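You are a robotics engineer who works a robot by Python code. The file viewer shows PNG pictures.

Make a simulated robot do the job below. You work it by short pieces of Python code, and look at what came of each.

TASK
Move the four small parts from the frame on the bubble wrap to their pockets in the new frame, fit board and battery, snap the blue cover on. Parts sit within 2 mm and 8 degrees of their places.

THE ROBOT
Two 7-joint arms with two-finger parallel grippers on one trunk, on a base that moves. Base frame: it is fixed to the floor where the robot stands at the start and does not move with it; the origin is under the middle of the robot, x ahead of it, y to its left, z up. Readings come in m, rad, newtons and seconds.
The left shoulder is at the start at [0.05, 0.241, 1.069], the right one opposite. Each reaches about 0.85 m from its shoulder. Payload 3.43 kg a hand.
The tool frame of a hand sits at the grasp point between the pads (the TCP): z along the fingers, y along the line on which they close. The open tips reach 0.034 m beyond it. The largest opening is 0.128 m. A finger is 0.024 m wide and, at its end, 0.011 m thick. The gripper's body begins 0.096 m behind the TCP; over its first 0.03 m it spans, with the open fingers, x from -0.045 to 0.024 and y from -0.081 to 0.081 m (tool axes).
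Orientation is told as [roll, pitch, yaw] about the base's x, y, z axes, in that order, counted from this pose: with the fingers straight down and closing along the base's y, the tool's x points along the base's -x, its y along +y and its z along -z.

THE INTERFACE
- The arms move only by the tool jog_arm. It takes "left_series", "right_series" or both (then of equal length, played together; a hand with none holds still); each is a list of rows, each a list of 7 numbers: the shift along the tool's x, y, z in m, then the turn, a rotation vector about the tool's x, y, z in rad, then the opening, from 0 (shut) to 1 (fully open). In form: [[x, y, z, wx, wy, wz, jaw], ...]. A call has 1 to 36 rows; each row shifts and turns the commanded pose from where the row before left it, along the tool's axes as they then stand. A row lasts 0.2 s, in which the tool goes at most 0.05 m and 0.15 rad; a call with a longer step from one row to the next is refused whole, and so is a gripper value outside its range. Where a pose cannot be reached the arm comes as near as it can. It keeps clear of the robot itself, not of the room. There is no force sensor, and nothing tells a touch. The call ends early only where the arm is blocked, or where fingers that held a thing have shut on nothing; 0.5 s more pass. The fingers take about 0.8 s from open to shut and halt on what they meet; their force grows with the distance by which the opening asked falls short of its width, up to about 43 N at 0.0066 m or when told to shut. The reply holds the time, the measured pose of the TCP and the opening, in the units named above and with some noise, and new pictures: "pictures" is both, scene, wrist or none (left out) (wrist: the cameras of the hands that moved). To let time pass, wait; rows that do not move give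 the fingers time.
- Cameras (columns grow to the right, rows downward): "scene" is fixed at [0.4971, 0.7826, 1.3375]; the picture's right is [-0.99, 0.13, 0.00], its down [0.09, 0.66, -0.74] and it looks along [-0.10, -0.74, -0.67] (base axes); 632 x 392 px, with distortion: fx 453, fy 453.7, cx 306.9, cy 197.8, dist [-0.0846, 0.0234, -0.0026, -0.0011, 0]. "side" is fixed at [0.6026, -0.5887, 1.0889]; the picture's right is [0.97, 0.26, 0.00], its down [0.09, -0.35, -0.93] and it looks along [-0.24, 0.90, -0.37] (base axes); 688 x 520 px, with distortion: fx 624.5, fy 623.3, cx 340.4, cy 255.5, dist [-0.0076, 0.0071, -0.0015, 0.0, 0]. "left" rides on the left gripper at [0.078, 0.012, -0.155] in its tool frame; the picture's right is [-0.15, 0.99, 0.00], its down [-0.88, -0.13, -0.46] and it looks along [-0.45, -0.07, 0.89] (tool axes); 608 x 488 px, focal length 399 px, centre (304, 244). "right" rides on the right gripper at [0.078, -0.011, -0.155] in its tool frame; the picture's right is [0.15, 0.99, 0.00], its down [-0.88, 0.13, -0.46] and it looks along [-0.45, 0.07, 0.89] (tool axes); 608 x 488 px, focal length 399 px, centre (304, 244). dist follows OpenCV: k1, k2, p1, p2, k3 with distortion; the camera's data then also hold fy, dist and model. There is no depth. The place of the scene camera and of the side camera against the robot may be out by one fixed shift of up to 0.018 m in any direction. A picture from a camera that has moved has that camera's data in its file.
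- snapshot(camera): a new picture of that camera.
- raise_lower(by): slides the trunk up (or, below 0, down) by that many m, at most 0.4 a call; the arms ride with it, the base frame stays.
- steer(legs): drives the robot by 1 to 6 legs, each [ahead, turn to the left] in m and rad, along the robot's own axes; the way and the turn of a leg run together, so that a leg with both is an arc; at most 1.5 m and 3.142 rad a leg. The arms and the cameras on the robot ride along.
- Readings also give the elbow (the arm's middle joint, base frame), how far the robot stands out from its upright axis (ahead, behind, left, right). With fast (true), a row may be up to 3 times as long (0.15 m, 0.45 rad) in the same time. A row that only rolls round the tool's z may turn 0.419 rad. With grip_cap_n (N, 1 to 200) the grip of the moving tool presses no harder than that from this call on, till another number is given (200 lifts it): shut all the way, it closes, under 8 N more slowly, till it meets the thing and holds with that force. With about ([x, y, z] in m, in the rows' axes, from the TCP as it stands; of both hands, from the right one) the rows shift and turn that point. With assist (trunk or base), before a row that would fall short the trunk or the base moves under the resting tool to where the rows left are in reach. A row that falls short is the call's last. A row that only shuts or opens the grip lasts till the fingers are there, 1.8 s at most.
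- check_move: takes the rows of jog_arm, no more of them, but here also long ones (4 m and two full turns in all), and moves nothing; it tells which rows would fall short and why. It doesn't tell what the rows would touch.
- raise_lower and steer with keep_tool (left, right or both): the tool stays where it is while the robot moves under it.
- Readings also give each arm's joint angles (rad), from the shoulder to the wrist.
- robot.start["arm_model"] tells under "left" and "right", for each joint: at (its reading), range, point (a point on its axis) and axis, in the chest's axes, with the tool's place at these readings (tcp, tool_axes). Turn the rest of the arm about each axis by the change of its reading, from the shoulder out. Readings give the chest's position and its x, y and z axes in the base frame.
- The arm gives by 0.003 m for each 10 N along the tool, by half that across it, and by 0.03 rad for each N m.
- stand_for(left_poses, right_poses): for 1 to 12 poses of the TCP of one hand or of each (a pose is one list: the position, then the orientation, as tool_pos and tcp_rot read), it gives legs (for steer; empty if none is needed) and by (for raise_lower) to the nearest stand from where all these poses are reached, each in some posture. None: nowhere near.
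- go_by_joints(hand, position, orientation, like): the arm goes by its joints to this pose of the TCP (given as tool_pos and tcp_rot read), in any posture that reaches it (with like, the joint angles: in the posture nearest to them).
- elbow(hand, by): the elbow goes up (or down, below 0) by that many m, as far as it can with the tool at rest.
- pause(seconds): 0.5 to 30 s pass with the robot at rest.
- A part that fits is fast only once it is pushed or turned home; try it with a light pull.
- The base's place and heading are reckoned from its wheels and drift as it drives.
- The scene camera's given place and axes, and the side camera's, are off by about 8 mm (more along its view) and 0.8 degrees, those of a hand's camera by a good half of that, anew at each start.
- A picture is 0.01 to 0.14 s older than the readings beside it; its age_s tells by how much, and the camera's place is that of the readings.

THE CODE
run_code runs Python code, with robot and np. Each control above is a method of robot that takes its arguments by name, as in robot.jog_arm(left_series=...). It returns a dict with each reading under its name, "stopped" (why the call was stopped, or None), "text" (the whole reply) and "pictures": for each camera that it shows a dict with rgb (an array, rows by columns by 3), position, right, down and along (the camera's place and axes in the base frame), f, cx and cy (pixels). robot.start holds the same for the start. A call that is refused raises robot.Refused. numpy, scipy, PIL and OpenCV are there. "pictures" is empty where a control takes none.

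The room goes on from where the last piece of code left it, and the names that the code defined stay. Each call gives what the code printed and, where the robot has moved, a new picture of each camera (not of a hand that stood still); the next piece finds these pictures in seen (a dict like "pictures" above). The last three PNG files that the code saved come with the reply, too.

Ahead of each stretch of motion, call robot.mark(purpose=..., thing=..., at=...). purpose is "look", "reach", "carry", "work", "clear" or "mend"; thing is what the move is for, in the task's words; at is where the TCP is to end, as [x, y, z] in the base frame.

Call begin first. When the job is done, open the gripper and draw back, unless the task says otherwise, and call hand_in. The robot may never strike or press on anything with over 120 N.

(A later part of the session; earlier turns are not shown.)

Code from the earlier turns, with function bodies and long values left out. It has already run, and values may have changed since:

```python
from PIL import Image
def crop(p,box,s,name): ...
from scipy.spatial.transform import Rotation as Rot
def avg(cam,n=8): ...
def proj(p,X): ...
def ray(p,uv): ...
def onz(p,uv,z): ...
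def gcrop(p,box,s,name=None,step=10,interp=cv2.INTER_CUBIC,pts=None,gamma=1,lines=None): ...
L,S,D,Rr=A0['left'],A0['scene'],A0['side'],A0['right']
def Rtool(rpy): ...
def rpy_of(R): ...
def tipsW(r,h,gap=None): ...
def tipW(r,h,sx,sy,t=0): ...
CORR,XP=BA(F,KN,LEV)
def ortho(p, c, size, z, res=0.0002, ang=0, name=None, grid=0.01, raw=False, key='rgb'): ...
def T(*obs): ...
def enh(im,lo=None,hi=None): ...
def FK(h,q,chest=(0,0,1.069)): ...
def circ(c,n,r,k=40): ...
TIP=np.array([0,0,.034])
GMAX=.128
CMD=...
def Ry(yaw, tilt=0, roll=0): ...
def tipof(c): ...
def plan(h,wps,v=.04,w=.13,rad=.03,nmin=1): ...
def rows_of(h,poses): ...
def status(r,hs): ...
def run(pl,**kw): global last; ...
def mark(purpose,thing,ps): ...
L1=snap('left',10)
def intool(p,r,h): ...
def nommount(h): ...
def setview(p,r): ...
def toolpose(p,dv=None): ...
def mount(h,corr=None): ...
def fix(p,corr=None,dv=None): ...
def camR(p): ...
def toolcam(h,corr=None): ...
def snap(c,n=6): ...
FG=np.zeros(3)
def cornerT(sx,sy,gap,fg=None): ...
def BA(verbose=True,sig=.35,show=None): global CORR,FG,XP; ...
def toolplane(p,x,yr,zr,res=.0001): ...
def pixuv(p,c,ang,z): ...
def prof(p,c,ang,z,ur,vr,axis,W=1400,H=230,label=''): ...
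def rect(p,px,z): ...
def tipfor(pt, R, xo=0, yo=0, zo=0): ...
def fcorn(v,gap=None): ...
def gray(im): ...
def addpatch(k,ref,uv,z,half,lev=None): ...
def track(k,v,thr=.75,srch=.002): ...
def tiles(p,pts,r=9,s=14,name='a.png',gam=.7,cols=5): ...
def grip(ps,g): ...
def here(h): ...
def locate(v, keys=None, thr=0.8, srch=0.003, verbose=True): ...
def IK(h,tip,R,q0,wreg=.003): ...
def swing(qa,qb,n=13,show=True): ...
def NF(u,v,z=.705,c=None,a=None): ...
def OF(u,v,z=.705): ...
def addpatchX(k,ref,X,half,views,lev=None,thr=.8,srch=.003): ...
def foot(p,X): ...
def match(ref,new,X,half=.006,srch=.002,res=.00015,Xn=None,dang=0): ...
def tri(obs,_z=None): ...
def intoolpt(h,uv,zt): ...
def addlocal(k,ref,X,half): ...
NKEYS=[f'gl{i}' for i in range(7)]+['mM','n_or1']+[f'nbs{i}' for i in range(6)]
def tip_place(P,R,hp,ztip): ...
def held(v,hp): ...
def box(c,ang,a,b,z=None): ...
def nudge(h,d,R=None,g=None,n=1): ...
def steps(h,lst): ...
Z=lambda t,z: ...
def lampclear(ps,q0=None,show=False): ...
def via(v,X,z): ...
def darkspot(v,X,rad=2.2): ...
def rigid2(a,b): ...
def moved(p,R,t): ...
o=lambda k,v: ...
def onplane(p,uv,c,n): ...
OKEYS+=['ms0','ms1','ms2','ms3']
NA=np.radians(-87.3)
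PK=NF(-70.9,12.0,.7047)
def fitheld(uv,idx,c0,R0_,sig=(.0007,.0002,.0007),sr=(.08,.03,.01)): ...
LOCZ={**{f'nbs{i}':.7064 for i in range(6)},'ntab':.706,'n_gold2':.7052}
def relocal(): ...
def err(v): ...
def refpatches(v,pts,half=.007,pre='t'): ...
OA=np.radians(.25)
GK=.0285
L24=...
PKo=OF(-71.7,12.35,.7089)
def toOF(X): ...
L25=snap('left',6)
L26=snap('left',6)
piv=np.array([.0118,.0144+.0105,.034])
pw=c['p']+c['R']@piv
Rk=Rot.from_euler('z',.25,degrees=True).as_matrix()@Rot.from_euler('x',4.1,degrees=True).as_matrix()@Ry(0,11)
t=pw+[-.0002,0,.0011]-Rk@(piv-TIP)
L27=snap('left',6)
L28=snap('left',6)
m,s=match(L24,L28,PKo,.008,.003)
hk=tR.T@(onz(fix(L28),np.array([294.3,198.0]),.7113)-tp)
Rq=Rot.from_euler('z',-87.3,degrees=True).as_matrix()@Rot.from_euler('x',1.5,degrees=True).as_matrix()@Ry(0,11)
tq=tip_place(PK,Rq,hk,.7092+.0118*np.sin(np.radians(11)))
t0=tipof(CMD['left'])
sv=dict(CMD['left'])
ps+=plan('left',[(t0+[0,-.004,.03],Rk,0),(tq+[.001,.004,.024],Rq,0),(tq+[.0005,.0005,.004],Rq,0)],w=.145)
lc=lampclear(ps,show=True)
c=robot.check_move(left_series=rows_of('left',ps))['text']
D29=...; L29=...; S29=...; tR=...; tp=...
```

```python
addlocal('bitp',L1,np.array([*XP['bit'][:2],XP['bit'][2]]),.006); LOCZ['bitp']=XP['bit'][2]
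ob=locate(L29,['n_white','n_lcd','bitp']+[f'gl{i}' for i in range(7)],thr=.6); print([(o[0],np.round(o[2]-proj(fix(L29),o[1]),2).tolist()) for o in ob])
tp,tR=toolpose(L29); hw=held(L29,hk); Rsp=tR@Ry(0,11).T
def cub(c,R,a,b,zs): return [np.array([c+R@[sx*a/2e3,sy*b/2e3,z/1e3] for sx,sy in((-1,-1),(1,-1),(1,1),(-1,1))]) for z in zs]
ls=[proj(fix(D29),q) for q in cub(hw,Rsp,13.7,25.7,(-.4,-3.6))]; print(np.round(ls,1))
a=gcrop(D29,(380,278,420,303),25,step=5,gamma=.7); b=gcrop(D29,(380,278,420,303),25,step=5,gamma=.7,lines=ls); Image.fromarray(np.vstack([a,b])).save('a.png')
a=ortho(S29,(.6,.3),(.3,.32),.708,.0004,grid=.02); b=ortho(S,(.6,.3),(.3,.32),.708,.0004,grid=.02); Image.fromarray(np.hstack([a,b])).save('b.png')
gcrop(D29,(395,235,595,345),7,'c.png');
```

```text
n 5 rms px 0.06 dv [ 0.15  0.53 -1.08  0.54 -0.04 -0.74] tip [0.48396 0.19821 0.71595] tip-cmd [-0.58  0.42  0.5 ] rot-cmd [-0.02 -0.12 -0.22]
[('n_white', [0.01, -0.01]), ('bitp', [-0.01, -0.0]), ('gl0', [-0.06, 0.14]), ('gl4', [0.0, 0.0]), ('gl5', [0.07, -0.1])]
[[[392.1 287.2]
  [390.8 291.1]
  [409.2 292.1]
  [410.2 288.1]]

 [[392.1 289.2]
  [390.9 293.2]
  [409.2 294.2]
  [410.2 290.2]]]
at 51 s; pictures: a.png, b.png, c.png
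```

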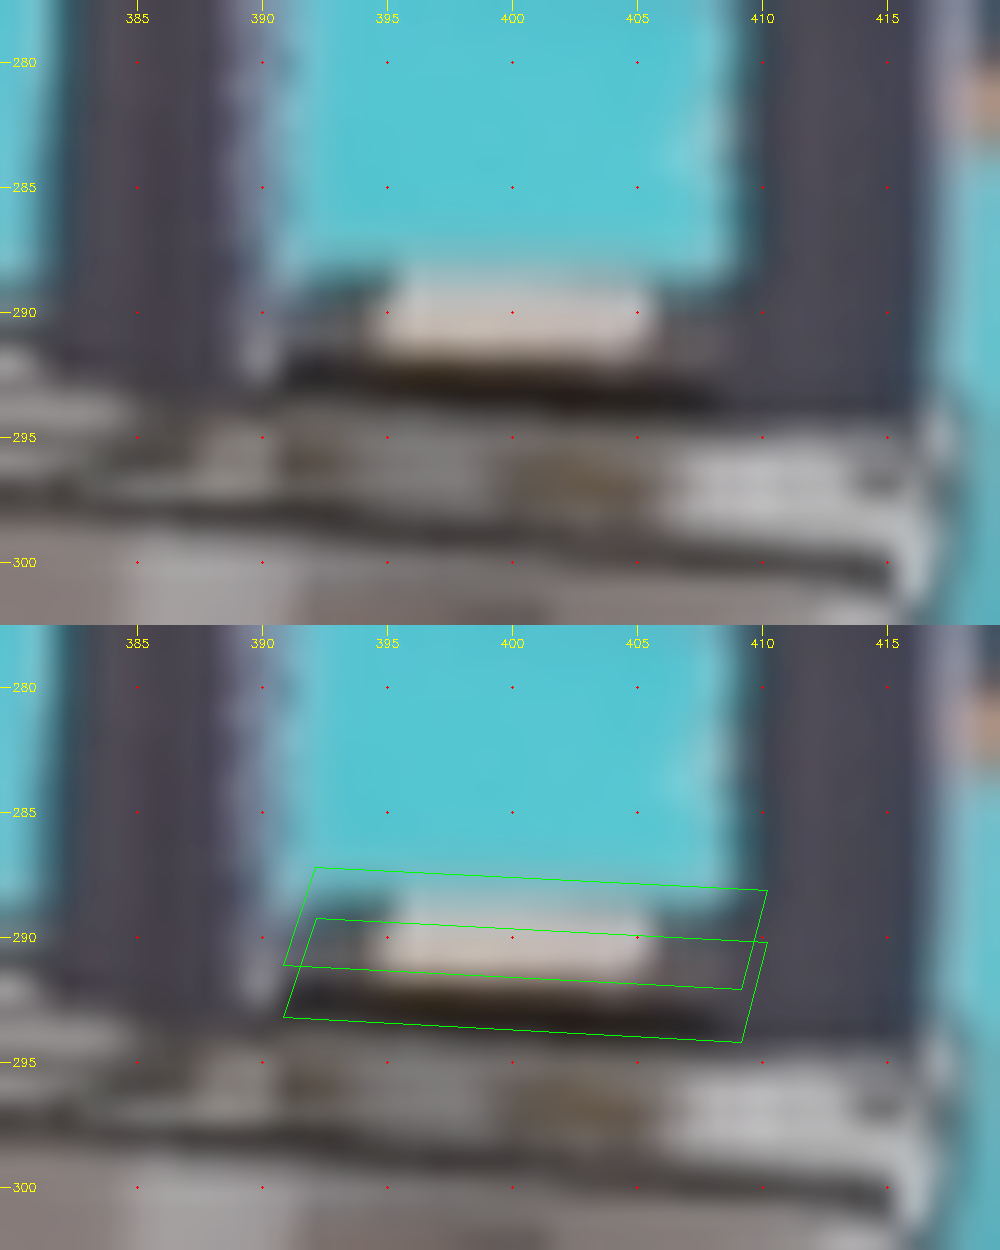

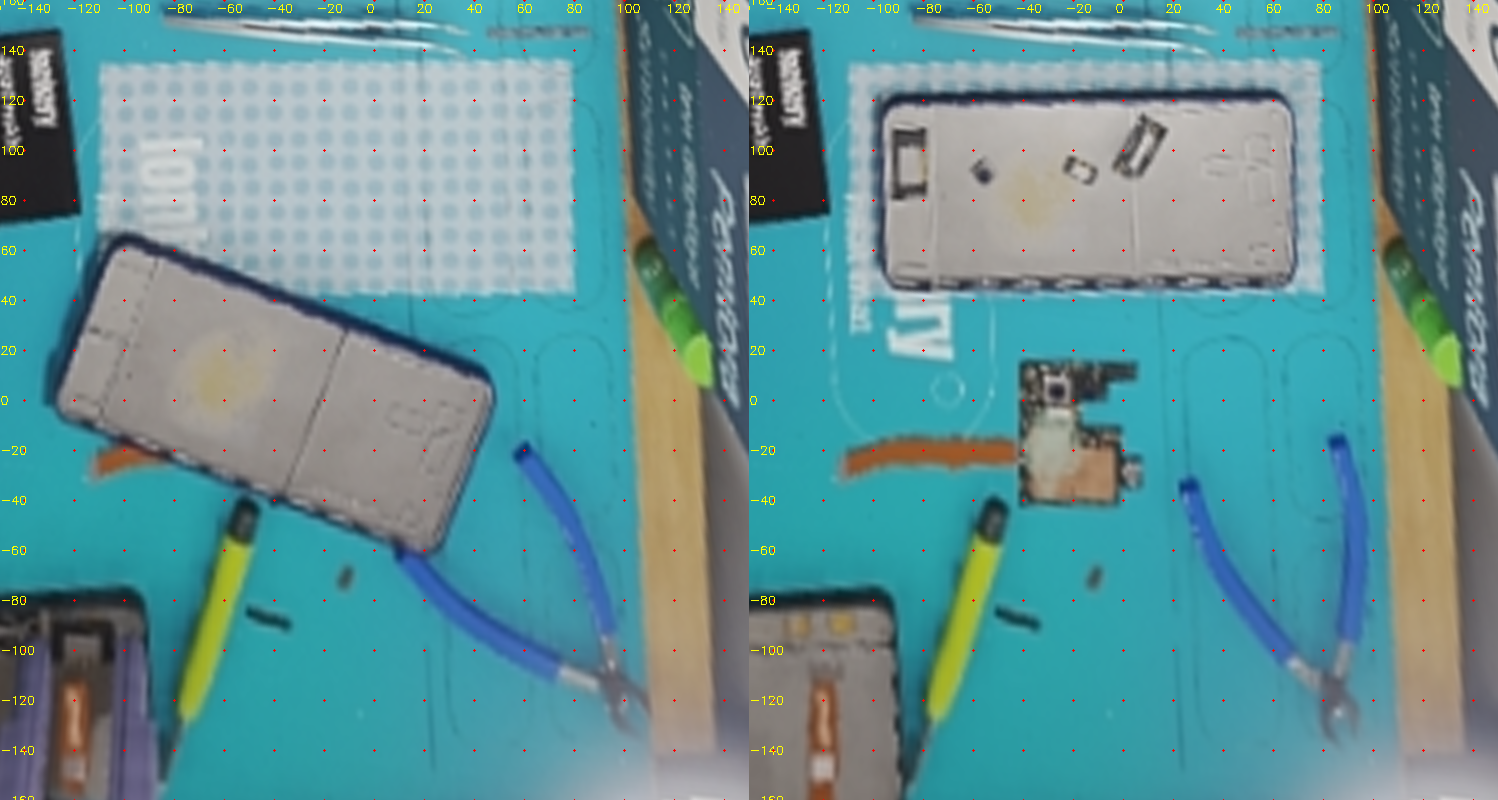

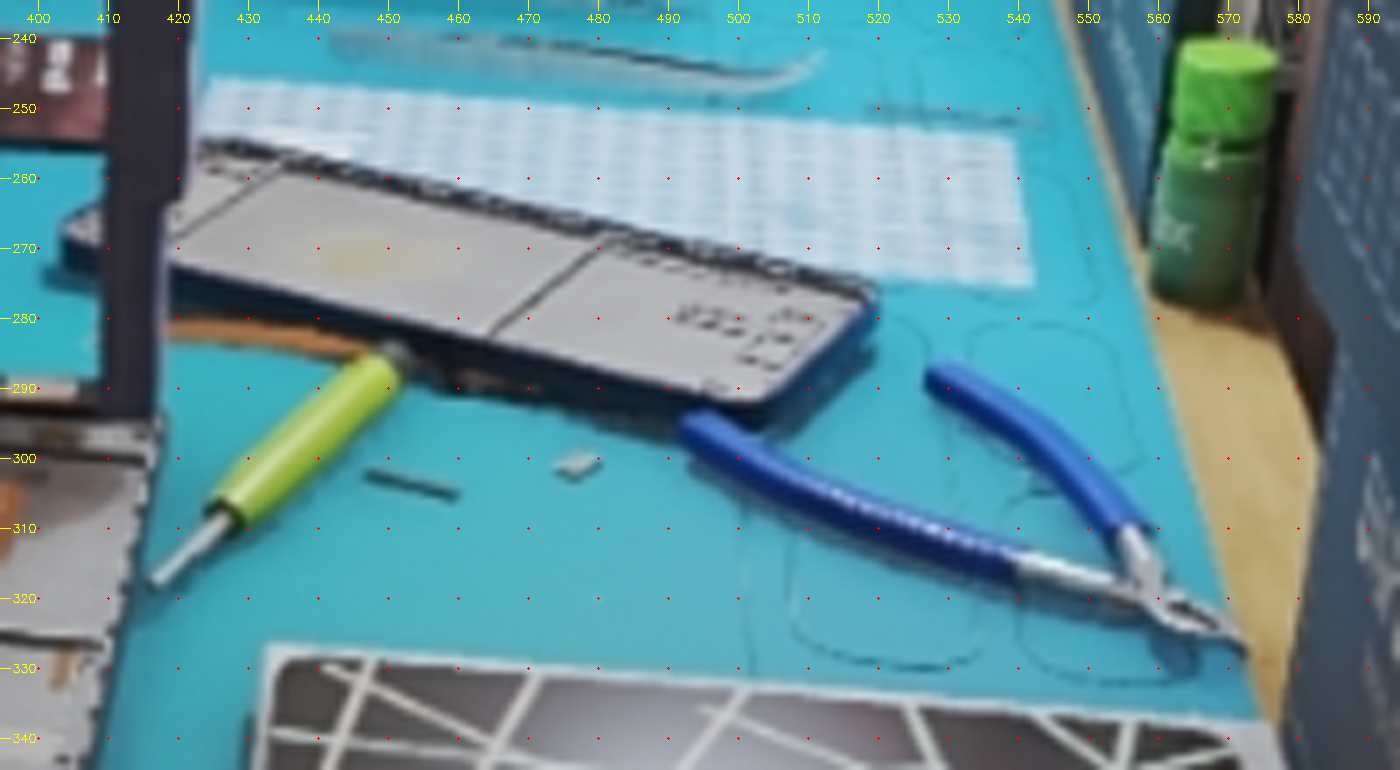

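```python
tc=toolcam('left'); dr=hk-tc['position']; hk=hk+dr/np.linalg.norm(dr)*.0005
tq=tip_place(PK,Rq,hk,.7092+.0118*np.sin(np.radians(11)))
K29=refpatches(L29,[NF(-38,6,.7055),NF(-14,4,.7055),NF(-74,-29,.7065),NF(68,6,.7065),XP['bit'],np.array([.558,.2125,.703])],pre='k29_')+['gl0','gl4','gl5']
tp,tR=toolpose(L29); d=(tq-tp-tR@TIP)*1e3; print(d)
ps=nudge('left',d+[0,.2,.1],n=2); mark('carry','small part (speaker)',ps)
r=run({'left':ps}); L30=snap('left',6); locate(L30,K29); tp,tR=toolpose(L30); d=(tq-tp-tR@TIP)*1e3; print('to go',d)
if abs(d[0])<.5 and abs(d[1])<.5:
    ps=grip(here('left'),.030)[1:]; mark('clear','small part (speaker)',ps)
    r=run({'left':ps}); L31=snap('left',8); locate(L31,K29); D31=snap('side',3)
    gcrop(L31,(235,150,365,250),10,'a.png',step=5,gamma=.7,lines=[proj(fix(L31),box(PK,NA,13.7,25.7,.7079))])
    gcrop(D31,(375,275,425,310),20,'b.png',step=5,gamma=.7,lines=[proj(fix(D31),box(PK,NA,13.7,25.7,.7079))])
```

```text
[ 0.09483826 -0.66299276 -4.49697953]
left t 51.3 tip cmd [0.4846 0.1973 0.7111] read-cmd mm [-1.5  0.9  2.1] rot err deg [-0.17 -0.14 -0.16] gap 0.0258 stopped None
n 6 rms px 0.59 dv [ 0.19 -0.14 -1.    1.66  0.36 -0.5 ] tip [0.484   0.19831 0.71257] tip-cmd [-0.64  0.98  1.51] rot-cmd [-0.06 -0.15 -0.18]
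to go [ 0.05361715 -0.76004955 -1.11447805]
at 51 s; pictures: scene, left, side
```

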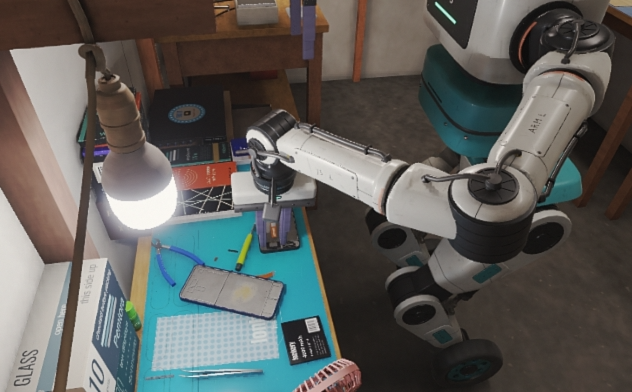

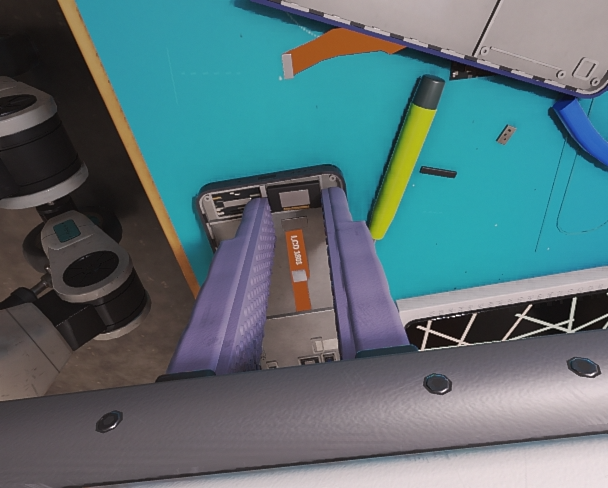

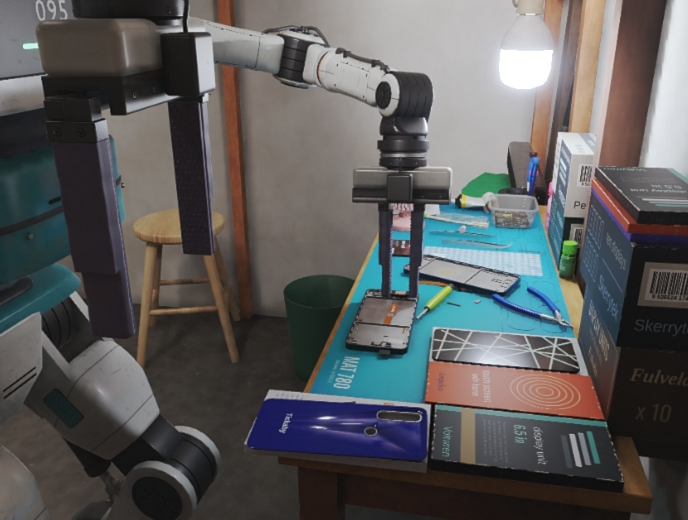

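```python
ob=locate(L30,K29); print([(o[0],np.round(o[2]-proj(fix(L30),o[1]),2).tolist()) for o in ob])
D30=snap('side',3);S30=snap('scene',3)
def shifts(a,b,pts,half=.012,srch=.004):
    out=[]
    for X in pts:
        m,s=match(a,b,X,half,srch); d=(onz(fix(b),m,X[2])-X) if m is not None else np.full(3,np.nan); out.append(d); print(np.round(d[:2]*1e3,2),round(float(s),2),end=' | ')
    print(); return np.array(out)
shifts(D29,D30,[NF(78,-30,.708),NF(78,30,.708),NF(20,-30,.707),NF(-14,4,.706)])
shifts(S29,S30,[NF(-78,-30,.708),NF(-78,30,.708)])
gcrop(L30,(235,150,365,250),10,'a.png',step=5,gamma=.7,lines=[proj(fix(L30),box(PK,NA,15.6,28,.7055))],pts=[(294.3,198.0)])
gcrop(D30,(375,275,425,310),20,'b.png',step=5,gamma=.7,lines=[proj(fix(D30),box(PK,NA,13.7,25.7,.7079))]);
```

```text
n 6 rms px 0.61 dv [ 0.19 -0.16 -1.01  1.71  0.31 -0.52] tip [0.484   0.19829 0.71255] tip-cmd [-0.64  0.97  1.5 ] rot-cmd [-0.06 -0.15 -0.18]
[('k29_0', [0.1, -0.01]), ('k29_1', [0.02, 0.04]), ('k29_2', [0.07, 0.04]), ('k29_4', [0.22, 0.02]), ('k29_5', [-2.09, -0.25]), ('gl0', [-0.08, 0.19])]
[-0.    0.04] 0.99 | [-0.02 -0.  ] 1.0 | [-0.06 -0.01] 0.99 | [-0.04  0.01] 0.99 | 
[-0.01  0.  ] 1.0 | [0.36 0.33] 0.94 |
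at 51 s; pictures: a.png, b.png
```

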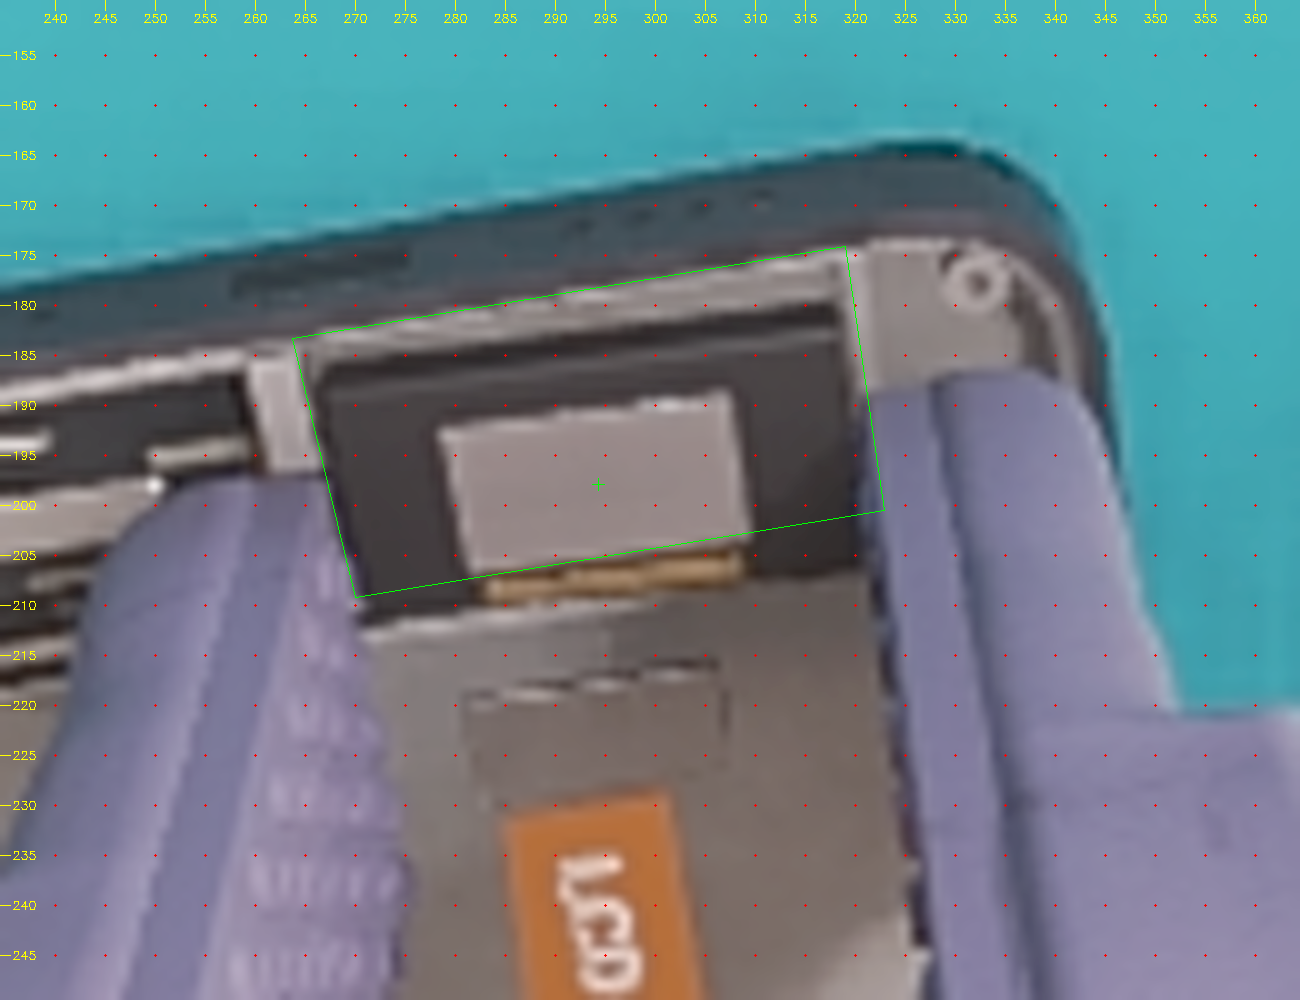

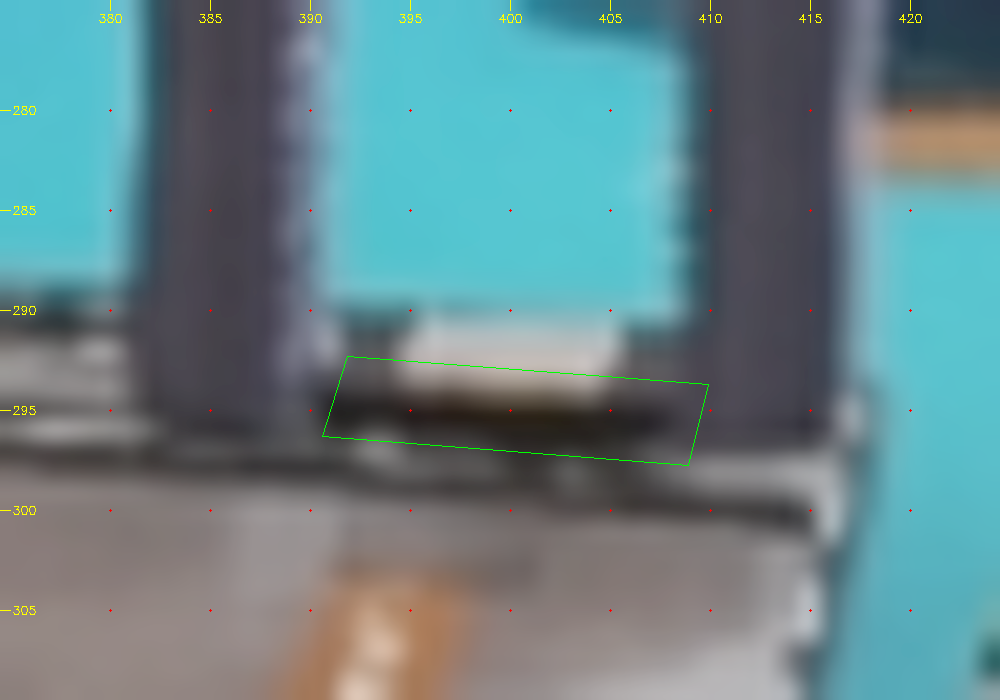

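```python
K29.remove('k29_5')
ps=nudge('left',(0,-.25,1.2)); mark('carry','small part (speaker)',ps)
r=run({'left':ps}); L30=snap('left',6); locate(L30,K29); tp,tR=toolpose(L30); d=(tq-tp-tR@TIP)*1e3; print('to go',d)
if abs(d[0])<.55 and abs(d[1])<.55:
    ps=grip(here('left'),.030)[1:]; mark('clear','small part (speaker)',ps)
    r=run({'left':ps}); L31=snap('left',8); locate(L31,K29); D31=snap('side',3)
    gcrop(L31,(235,150,365,250),10,'a.png',step=5,gamma=.7,lines=[proj(fix(L31),box(PK,NA,13.7,25.7,.7079))])
    gcrop(D31,(375,275,425,310),20,'b.png',step=5,gamma=.7,lines=[proj(fix(D31),box(PK,NA,13.7,25.7,.7079))])
```

```text
left t 51.8 tip cmd [0.4846 0.1971 0.7123] read-cmd mm [-1.2  0.4  1.5] rot err deg [-0.06 -0.08 -0.17] gap 0.0258 stopped None
n 5 rms px 0.03 dv [ 0.46  0.3  -1.12  0.58  0.36  0.39] tip [0.48369 0.19744 0.7123 ] tip-cmd [-0.94  0.36  0.05] rot-cmd [-0.02 -0.07 -0.15]
to go [ 0.36178202  0.11058451 -0.850363  ]
left t 52.6 tip cmd [0.4846 0.1971 0.7123] read-cmd mm [-1.3  0.3  1.4] rot err deg [-0.06 -0.08 -0.17] gap 0.0299 stopped None
n 5 rms px 0.03 dv [ 0.44  0.32 -1.12  0.66  0.18  0.28] tip [0.48363 0.19736 0.71221] tip-cmd [-1.01  0.28 -0.05] rot-cmd [-0.02 -0.09 -0.16]
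at 53 s; pictures: scene, left, side, a.png, b.png
```

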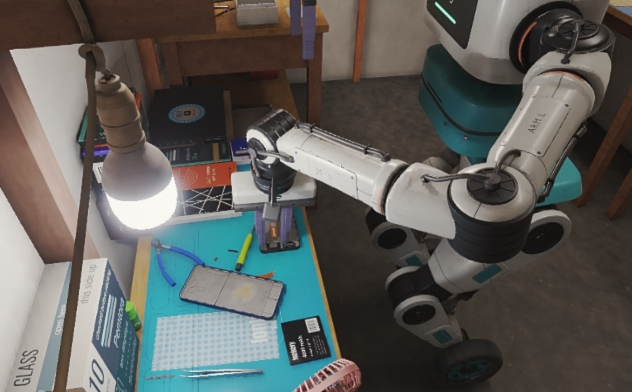

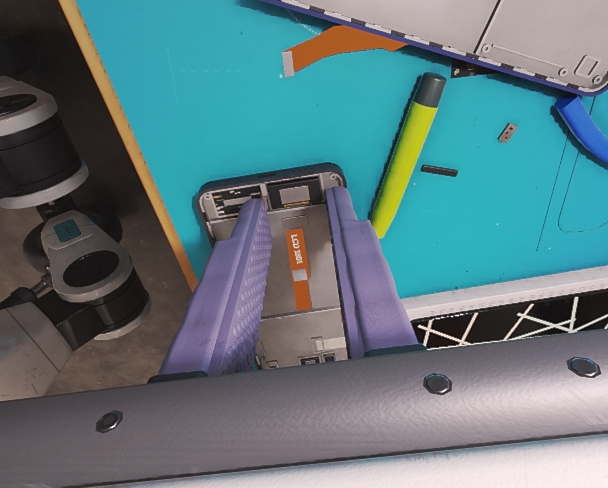

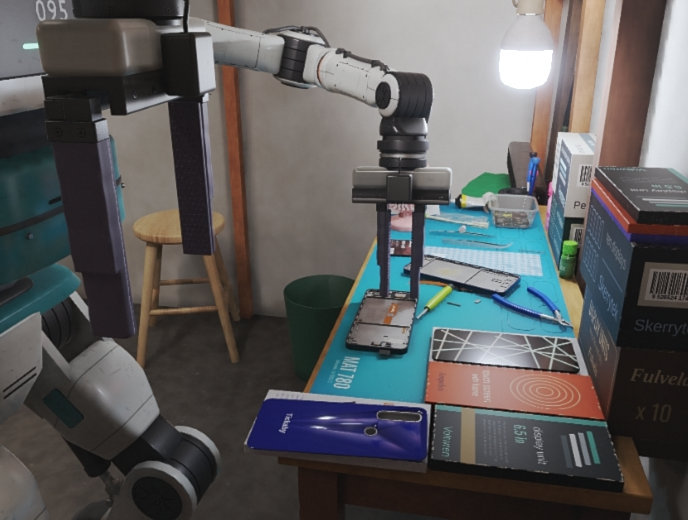

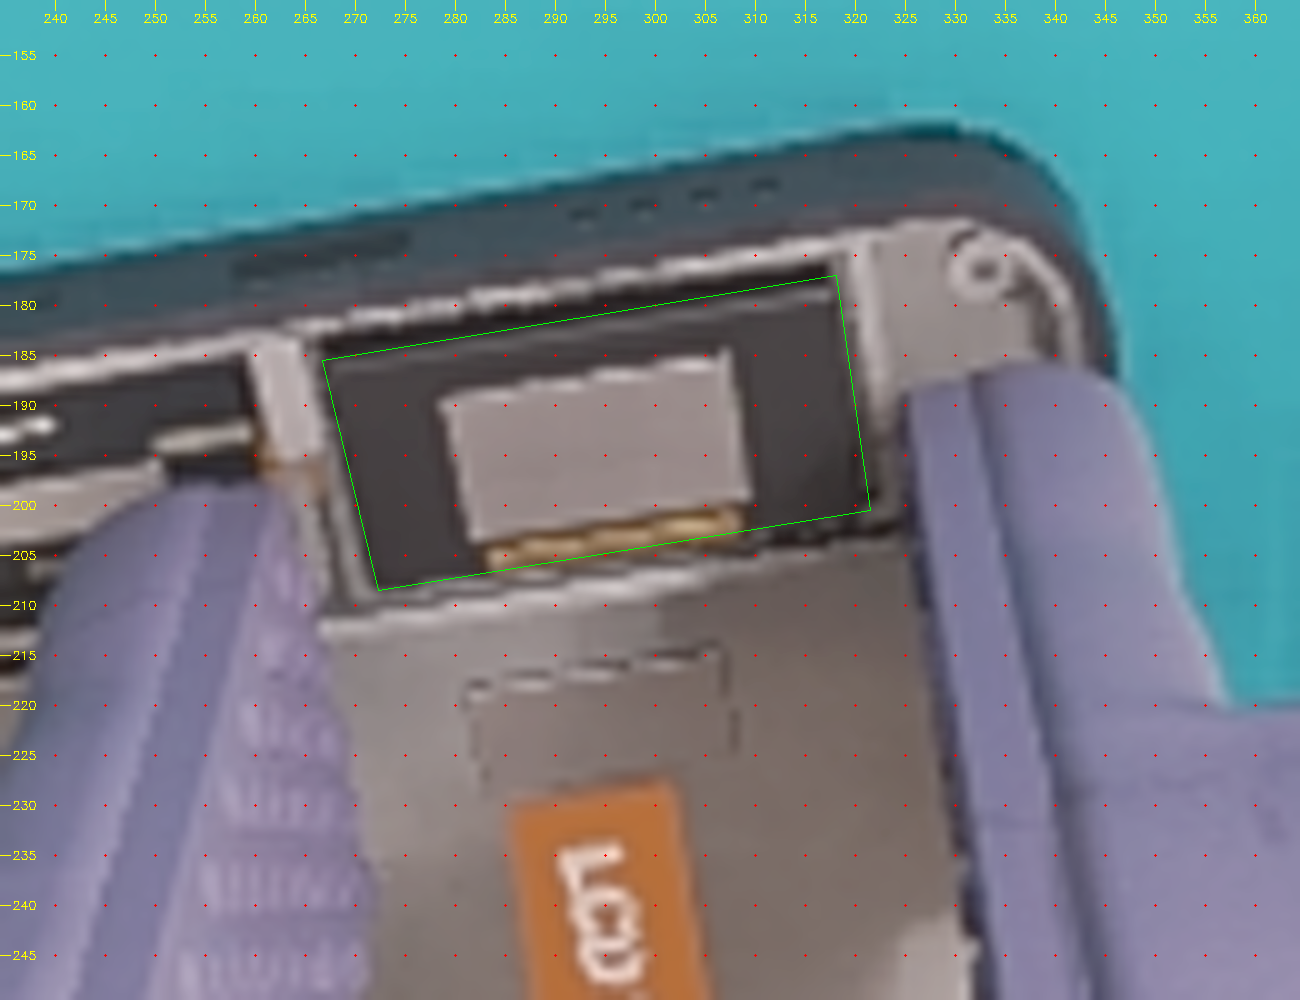

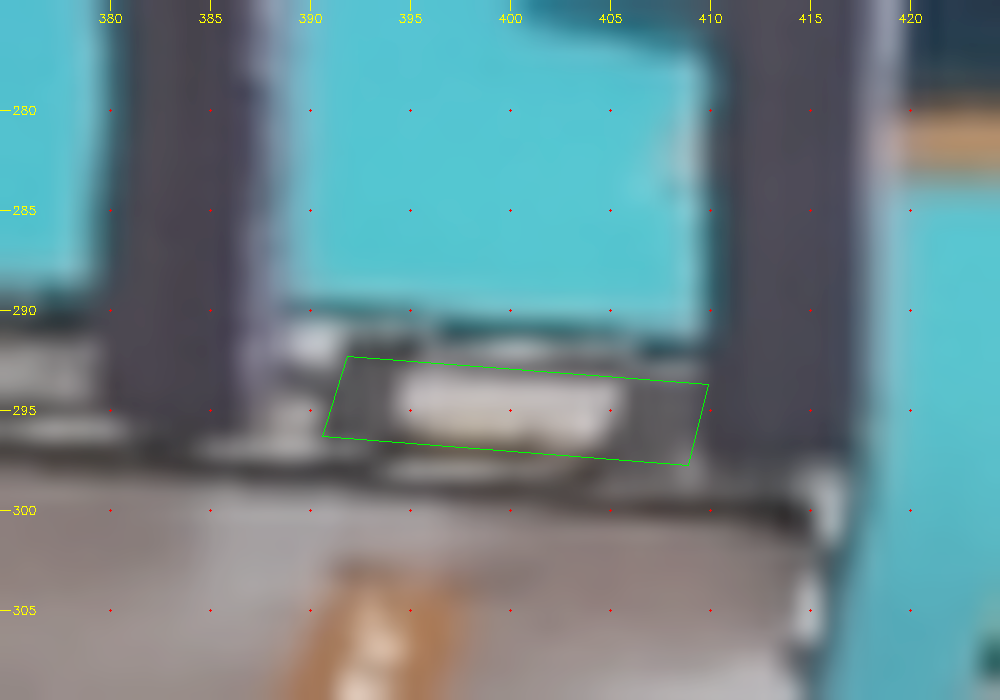

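```python
Rq=Ry(-87.3,11); t0=tipof(CMD['left']); tp_=tip_place(NF(-72,12.8),Rq,np.array([.012,.0155,.034]),.7092)
ps=steps('left',[(Z(t0*.9+tp_*.1,.7150),Rq,.026),(Z(t0*.4+tp_*.6,.7158),Rq,.020),(Z(tp_,.7150),),(Z(tp_,.7130),),(Z(tp_,.7110),),(tp_,)])
mark('work','small part (speaker)',ps)
r=run({'left':ps}); L32=snap('left',6); ob=locate(L32,K29); print(fcorn(L32)); S32=snap('scene',4); D32=snap('side',4)
OC=np.array([.559,.3045]);OA=np.radians(-21.5)
ims=[ortho(v,OC,(.19,.1),.7125,.00018,ang=OA) for v in(S32,D32,L32)]
Image.fromarray(np.vstack(ims)).save('a.png')
```

```text
left t 53.9 tip cmd [0.4696 0.1963 0.7092] read-cmd mm [0.4 0.4 3.6] rot err deg [-0.36  0.26 -0.07] gap 0.0207 stopped None
n 3 rms px 0.05 dv [ 0.54 -0.36 -0.77  1.76  0.17 -0.62] tip [0.46967 0.19611 0.71135] tip-cmd [ 0.11 -0.22  2.15] rot-cmd [-0.24  0.23 -0.12]
[[0.45919886 0.18409725 0.71372077]
 [0.48120382 0.18508943 0.71362928]
 [0.45814063 0.2071449  0.70914111]
 [0.48014559 0.20813707 0.70904962]]
at 54 s; pictures: scene, left, side, a.png
```

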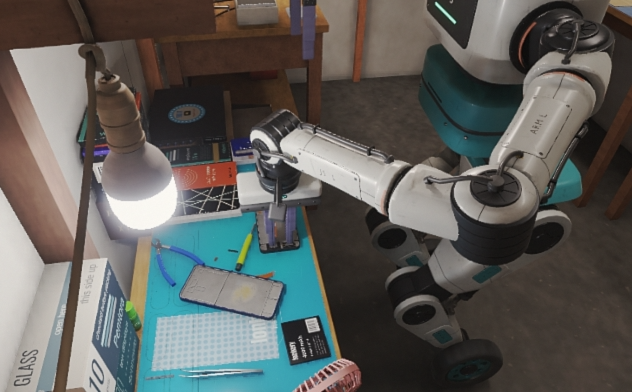

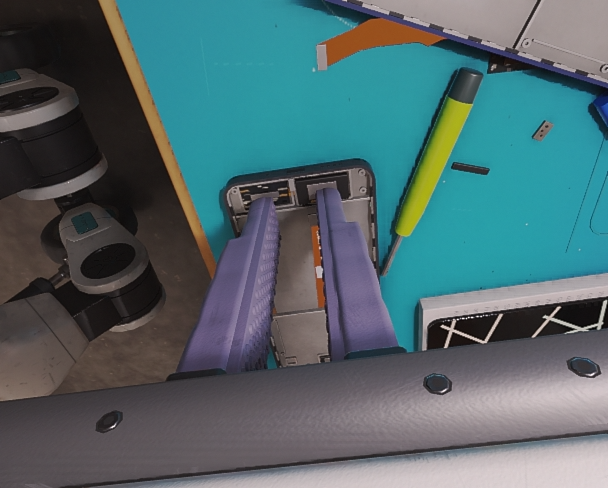

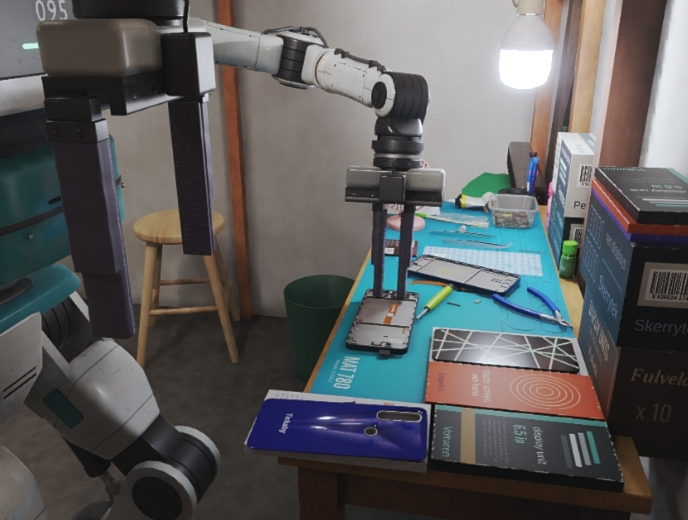

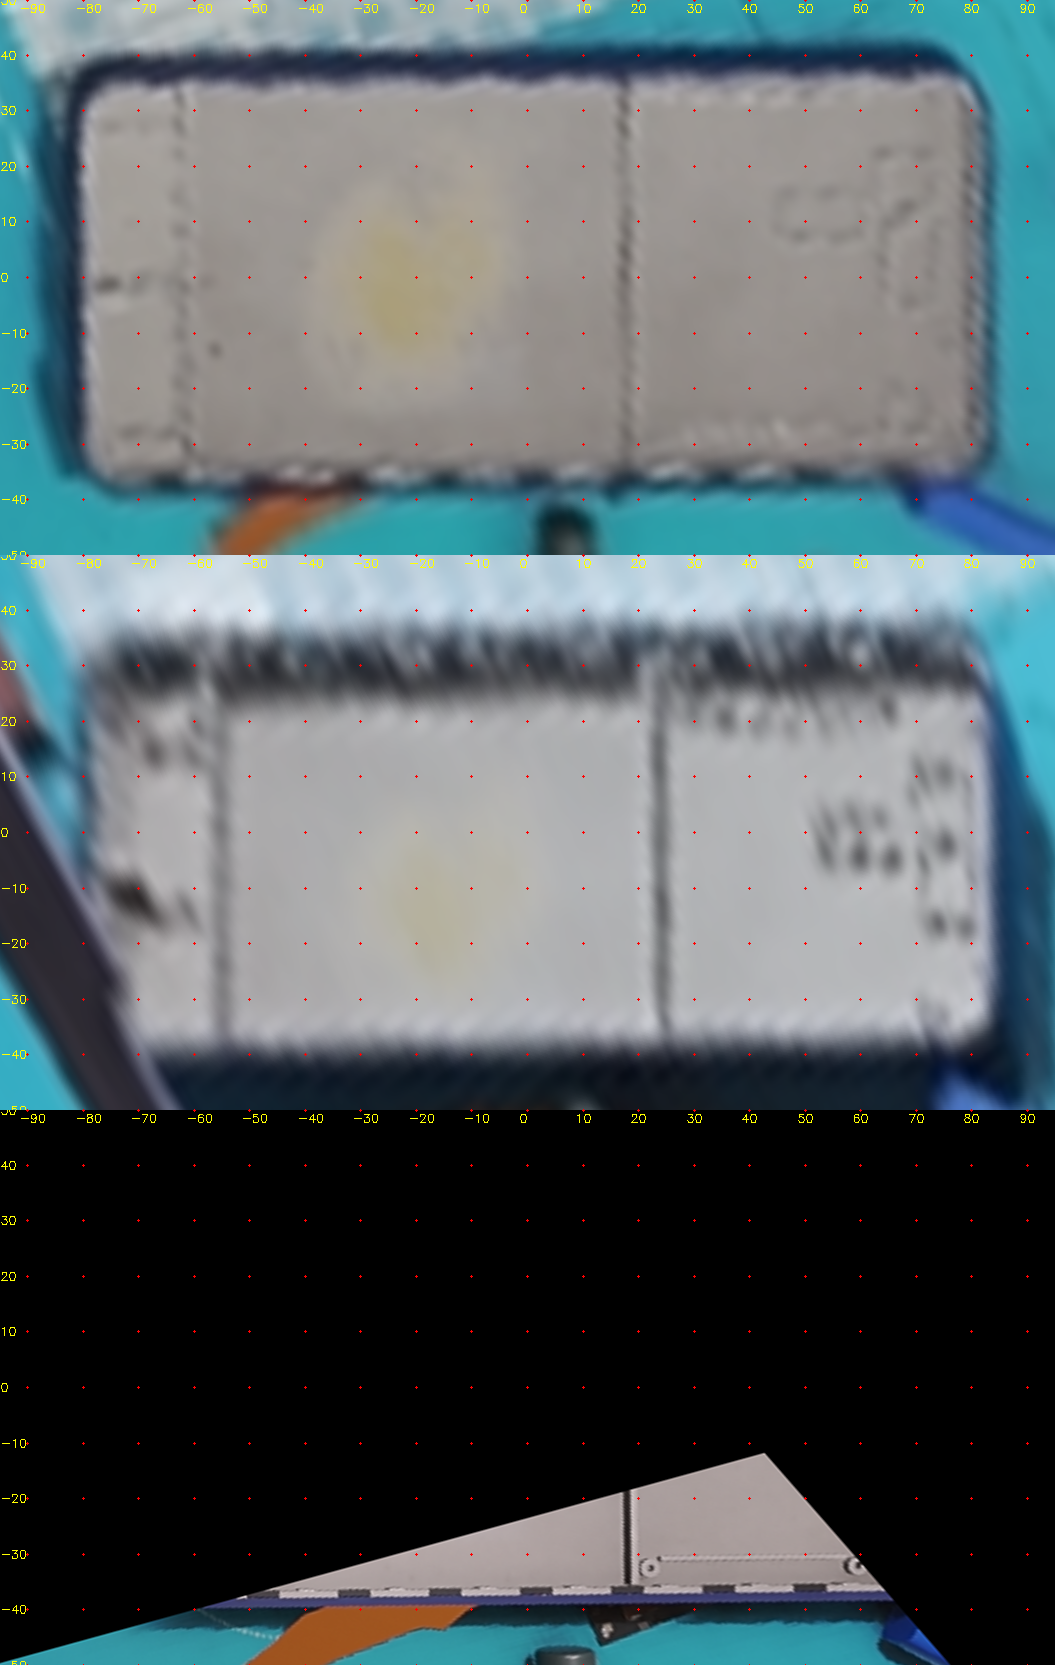

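```python
print(TIP, tipof(CMD['left']), tipof(CMD['right']))
```

```text
[0.    0.    0.034] [0.46956622 0.19632643 0.7092    ] [ 0.38 -0.23  0.9 ]
at 54 s; pictures: none, as the robot has not moved
```

```python
print(OKEYS,NKEYS,BKEYS)
S33=snap('scene');D33=snap('side');L33=snap('left')
gcrop(S33,(200,60,460,300),4,'a.png',step=20)
gcrop(D33,(200,180,480,440),4,'b.png',step=20)
gcrop(L33,(0,0,608,488),2,'c.png',step=40)
```

```text
['bt1', 'bt2', 'bt3', 'bt4', 'bt5', 'mt1', 'mt2', 'mt3', 'mt4', 'mt5', 'bd1', 'bd2', 'bd3', 'ms0', 'ms1', 'ms2', 'ms3'] ['gl0', 'gl1', 'gl2', 'gl3', 'gl4', 'gl5', 'gl6', 'mM', 'n_or1', 'nbs0', 'nbs1', 'nbs2', 'nbs3', 'nbs4', 'nbs5'] ['n_white', 'n_lcd', 'n_or1', 'mt1', 'mt2', 'mt3', 'bd1', 'bd2', 'bd3', 'ms0', 'ms1', 'gl0', 'gl1', 'gl2', 'gl3', 'gl4', 'gl5', 'gl6', 'nbs0', 'nbs1', 'nbs2', 'nbs3', 'nbs4', 'nbs5']
at 54 s; pictures: a.png, b.png, c.png
```

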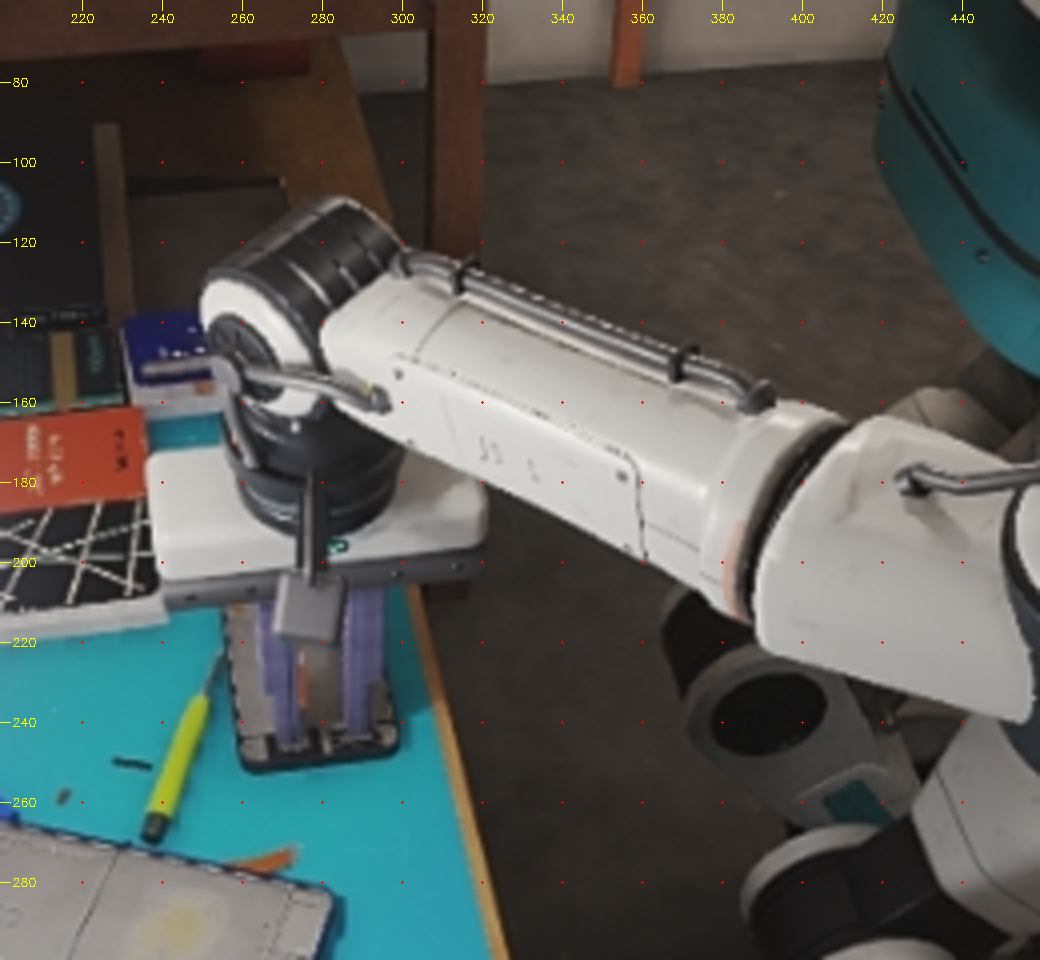

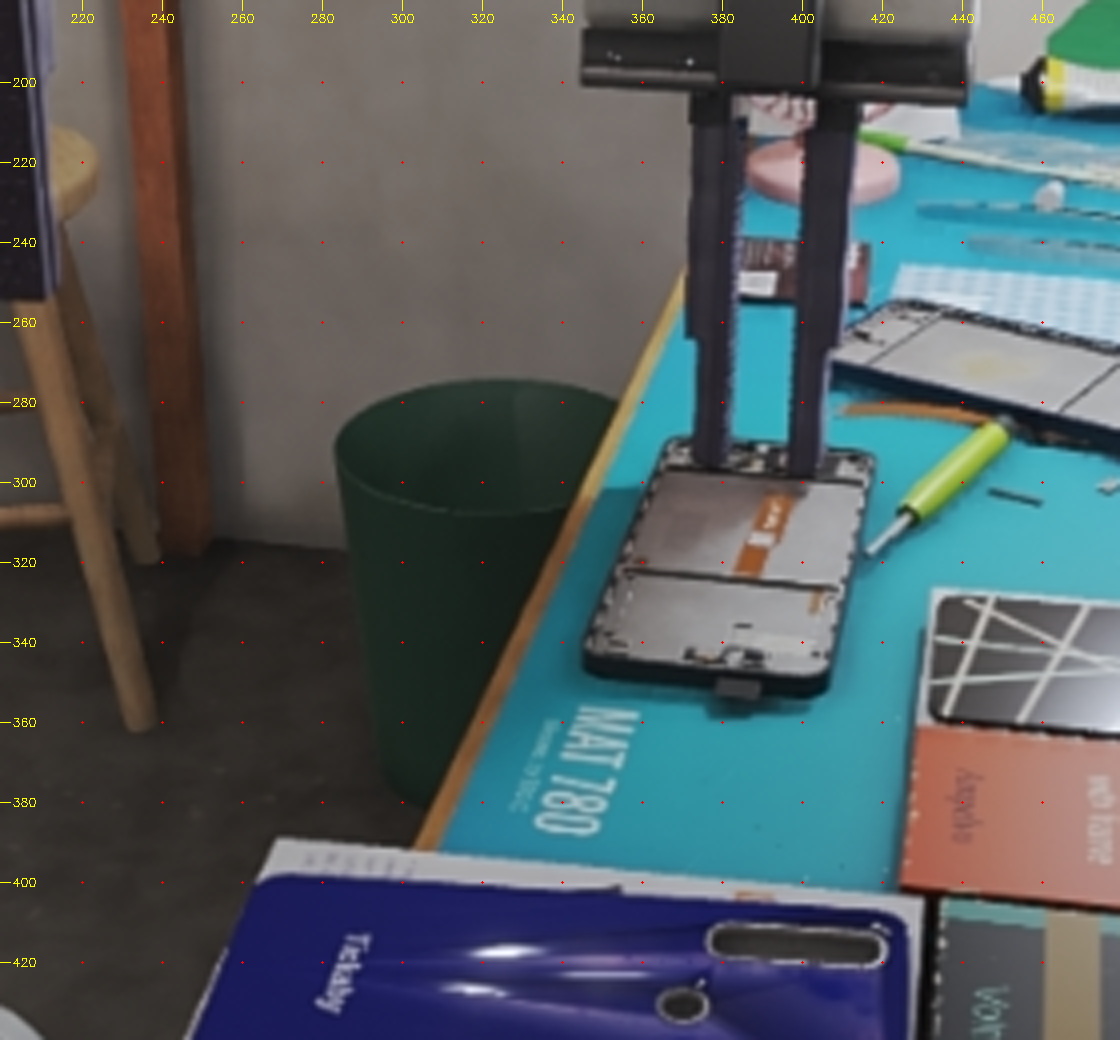

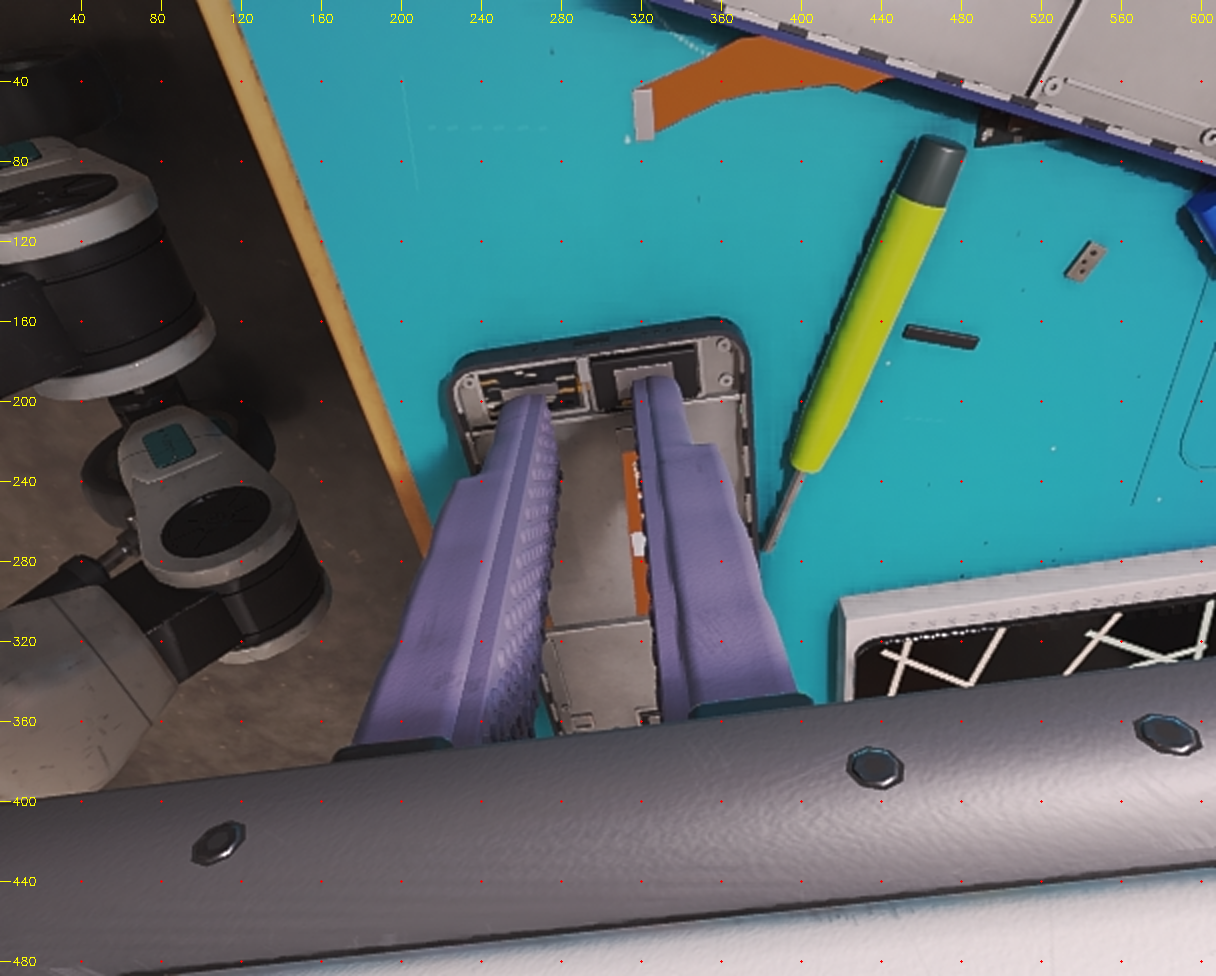

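```python
gcrop(S33,(80,200,380,392),4,'a.png',step=20,lines=[proj(fix(S33),box(np.r_[OC[:2],.712],OA,165.5,76))])
gcrop(S,(80,200,380,392),4,'b.png',step=20)
gcrop(L,(0,0,608,488),2,'c.png',step=40)
print(OC,np.degrees(OA),FG,GMAX)
```

```text
[0.559  0.3045] -21.5 [-0.00023897  0.00066376 -0.00003238] 0.128
at 54 s; pictures: a.png, b.png, c.png
```

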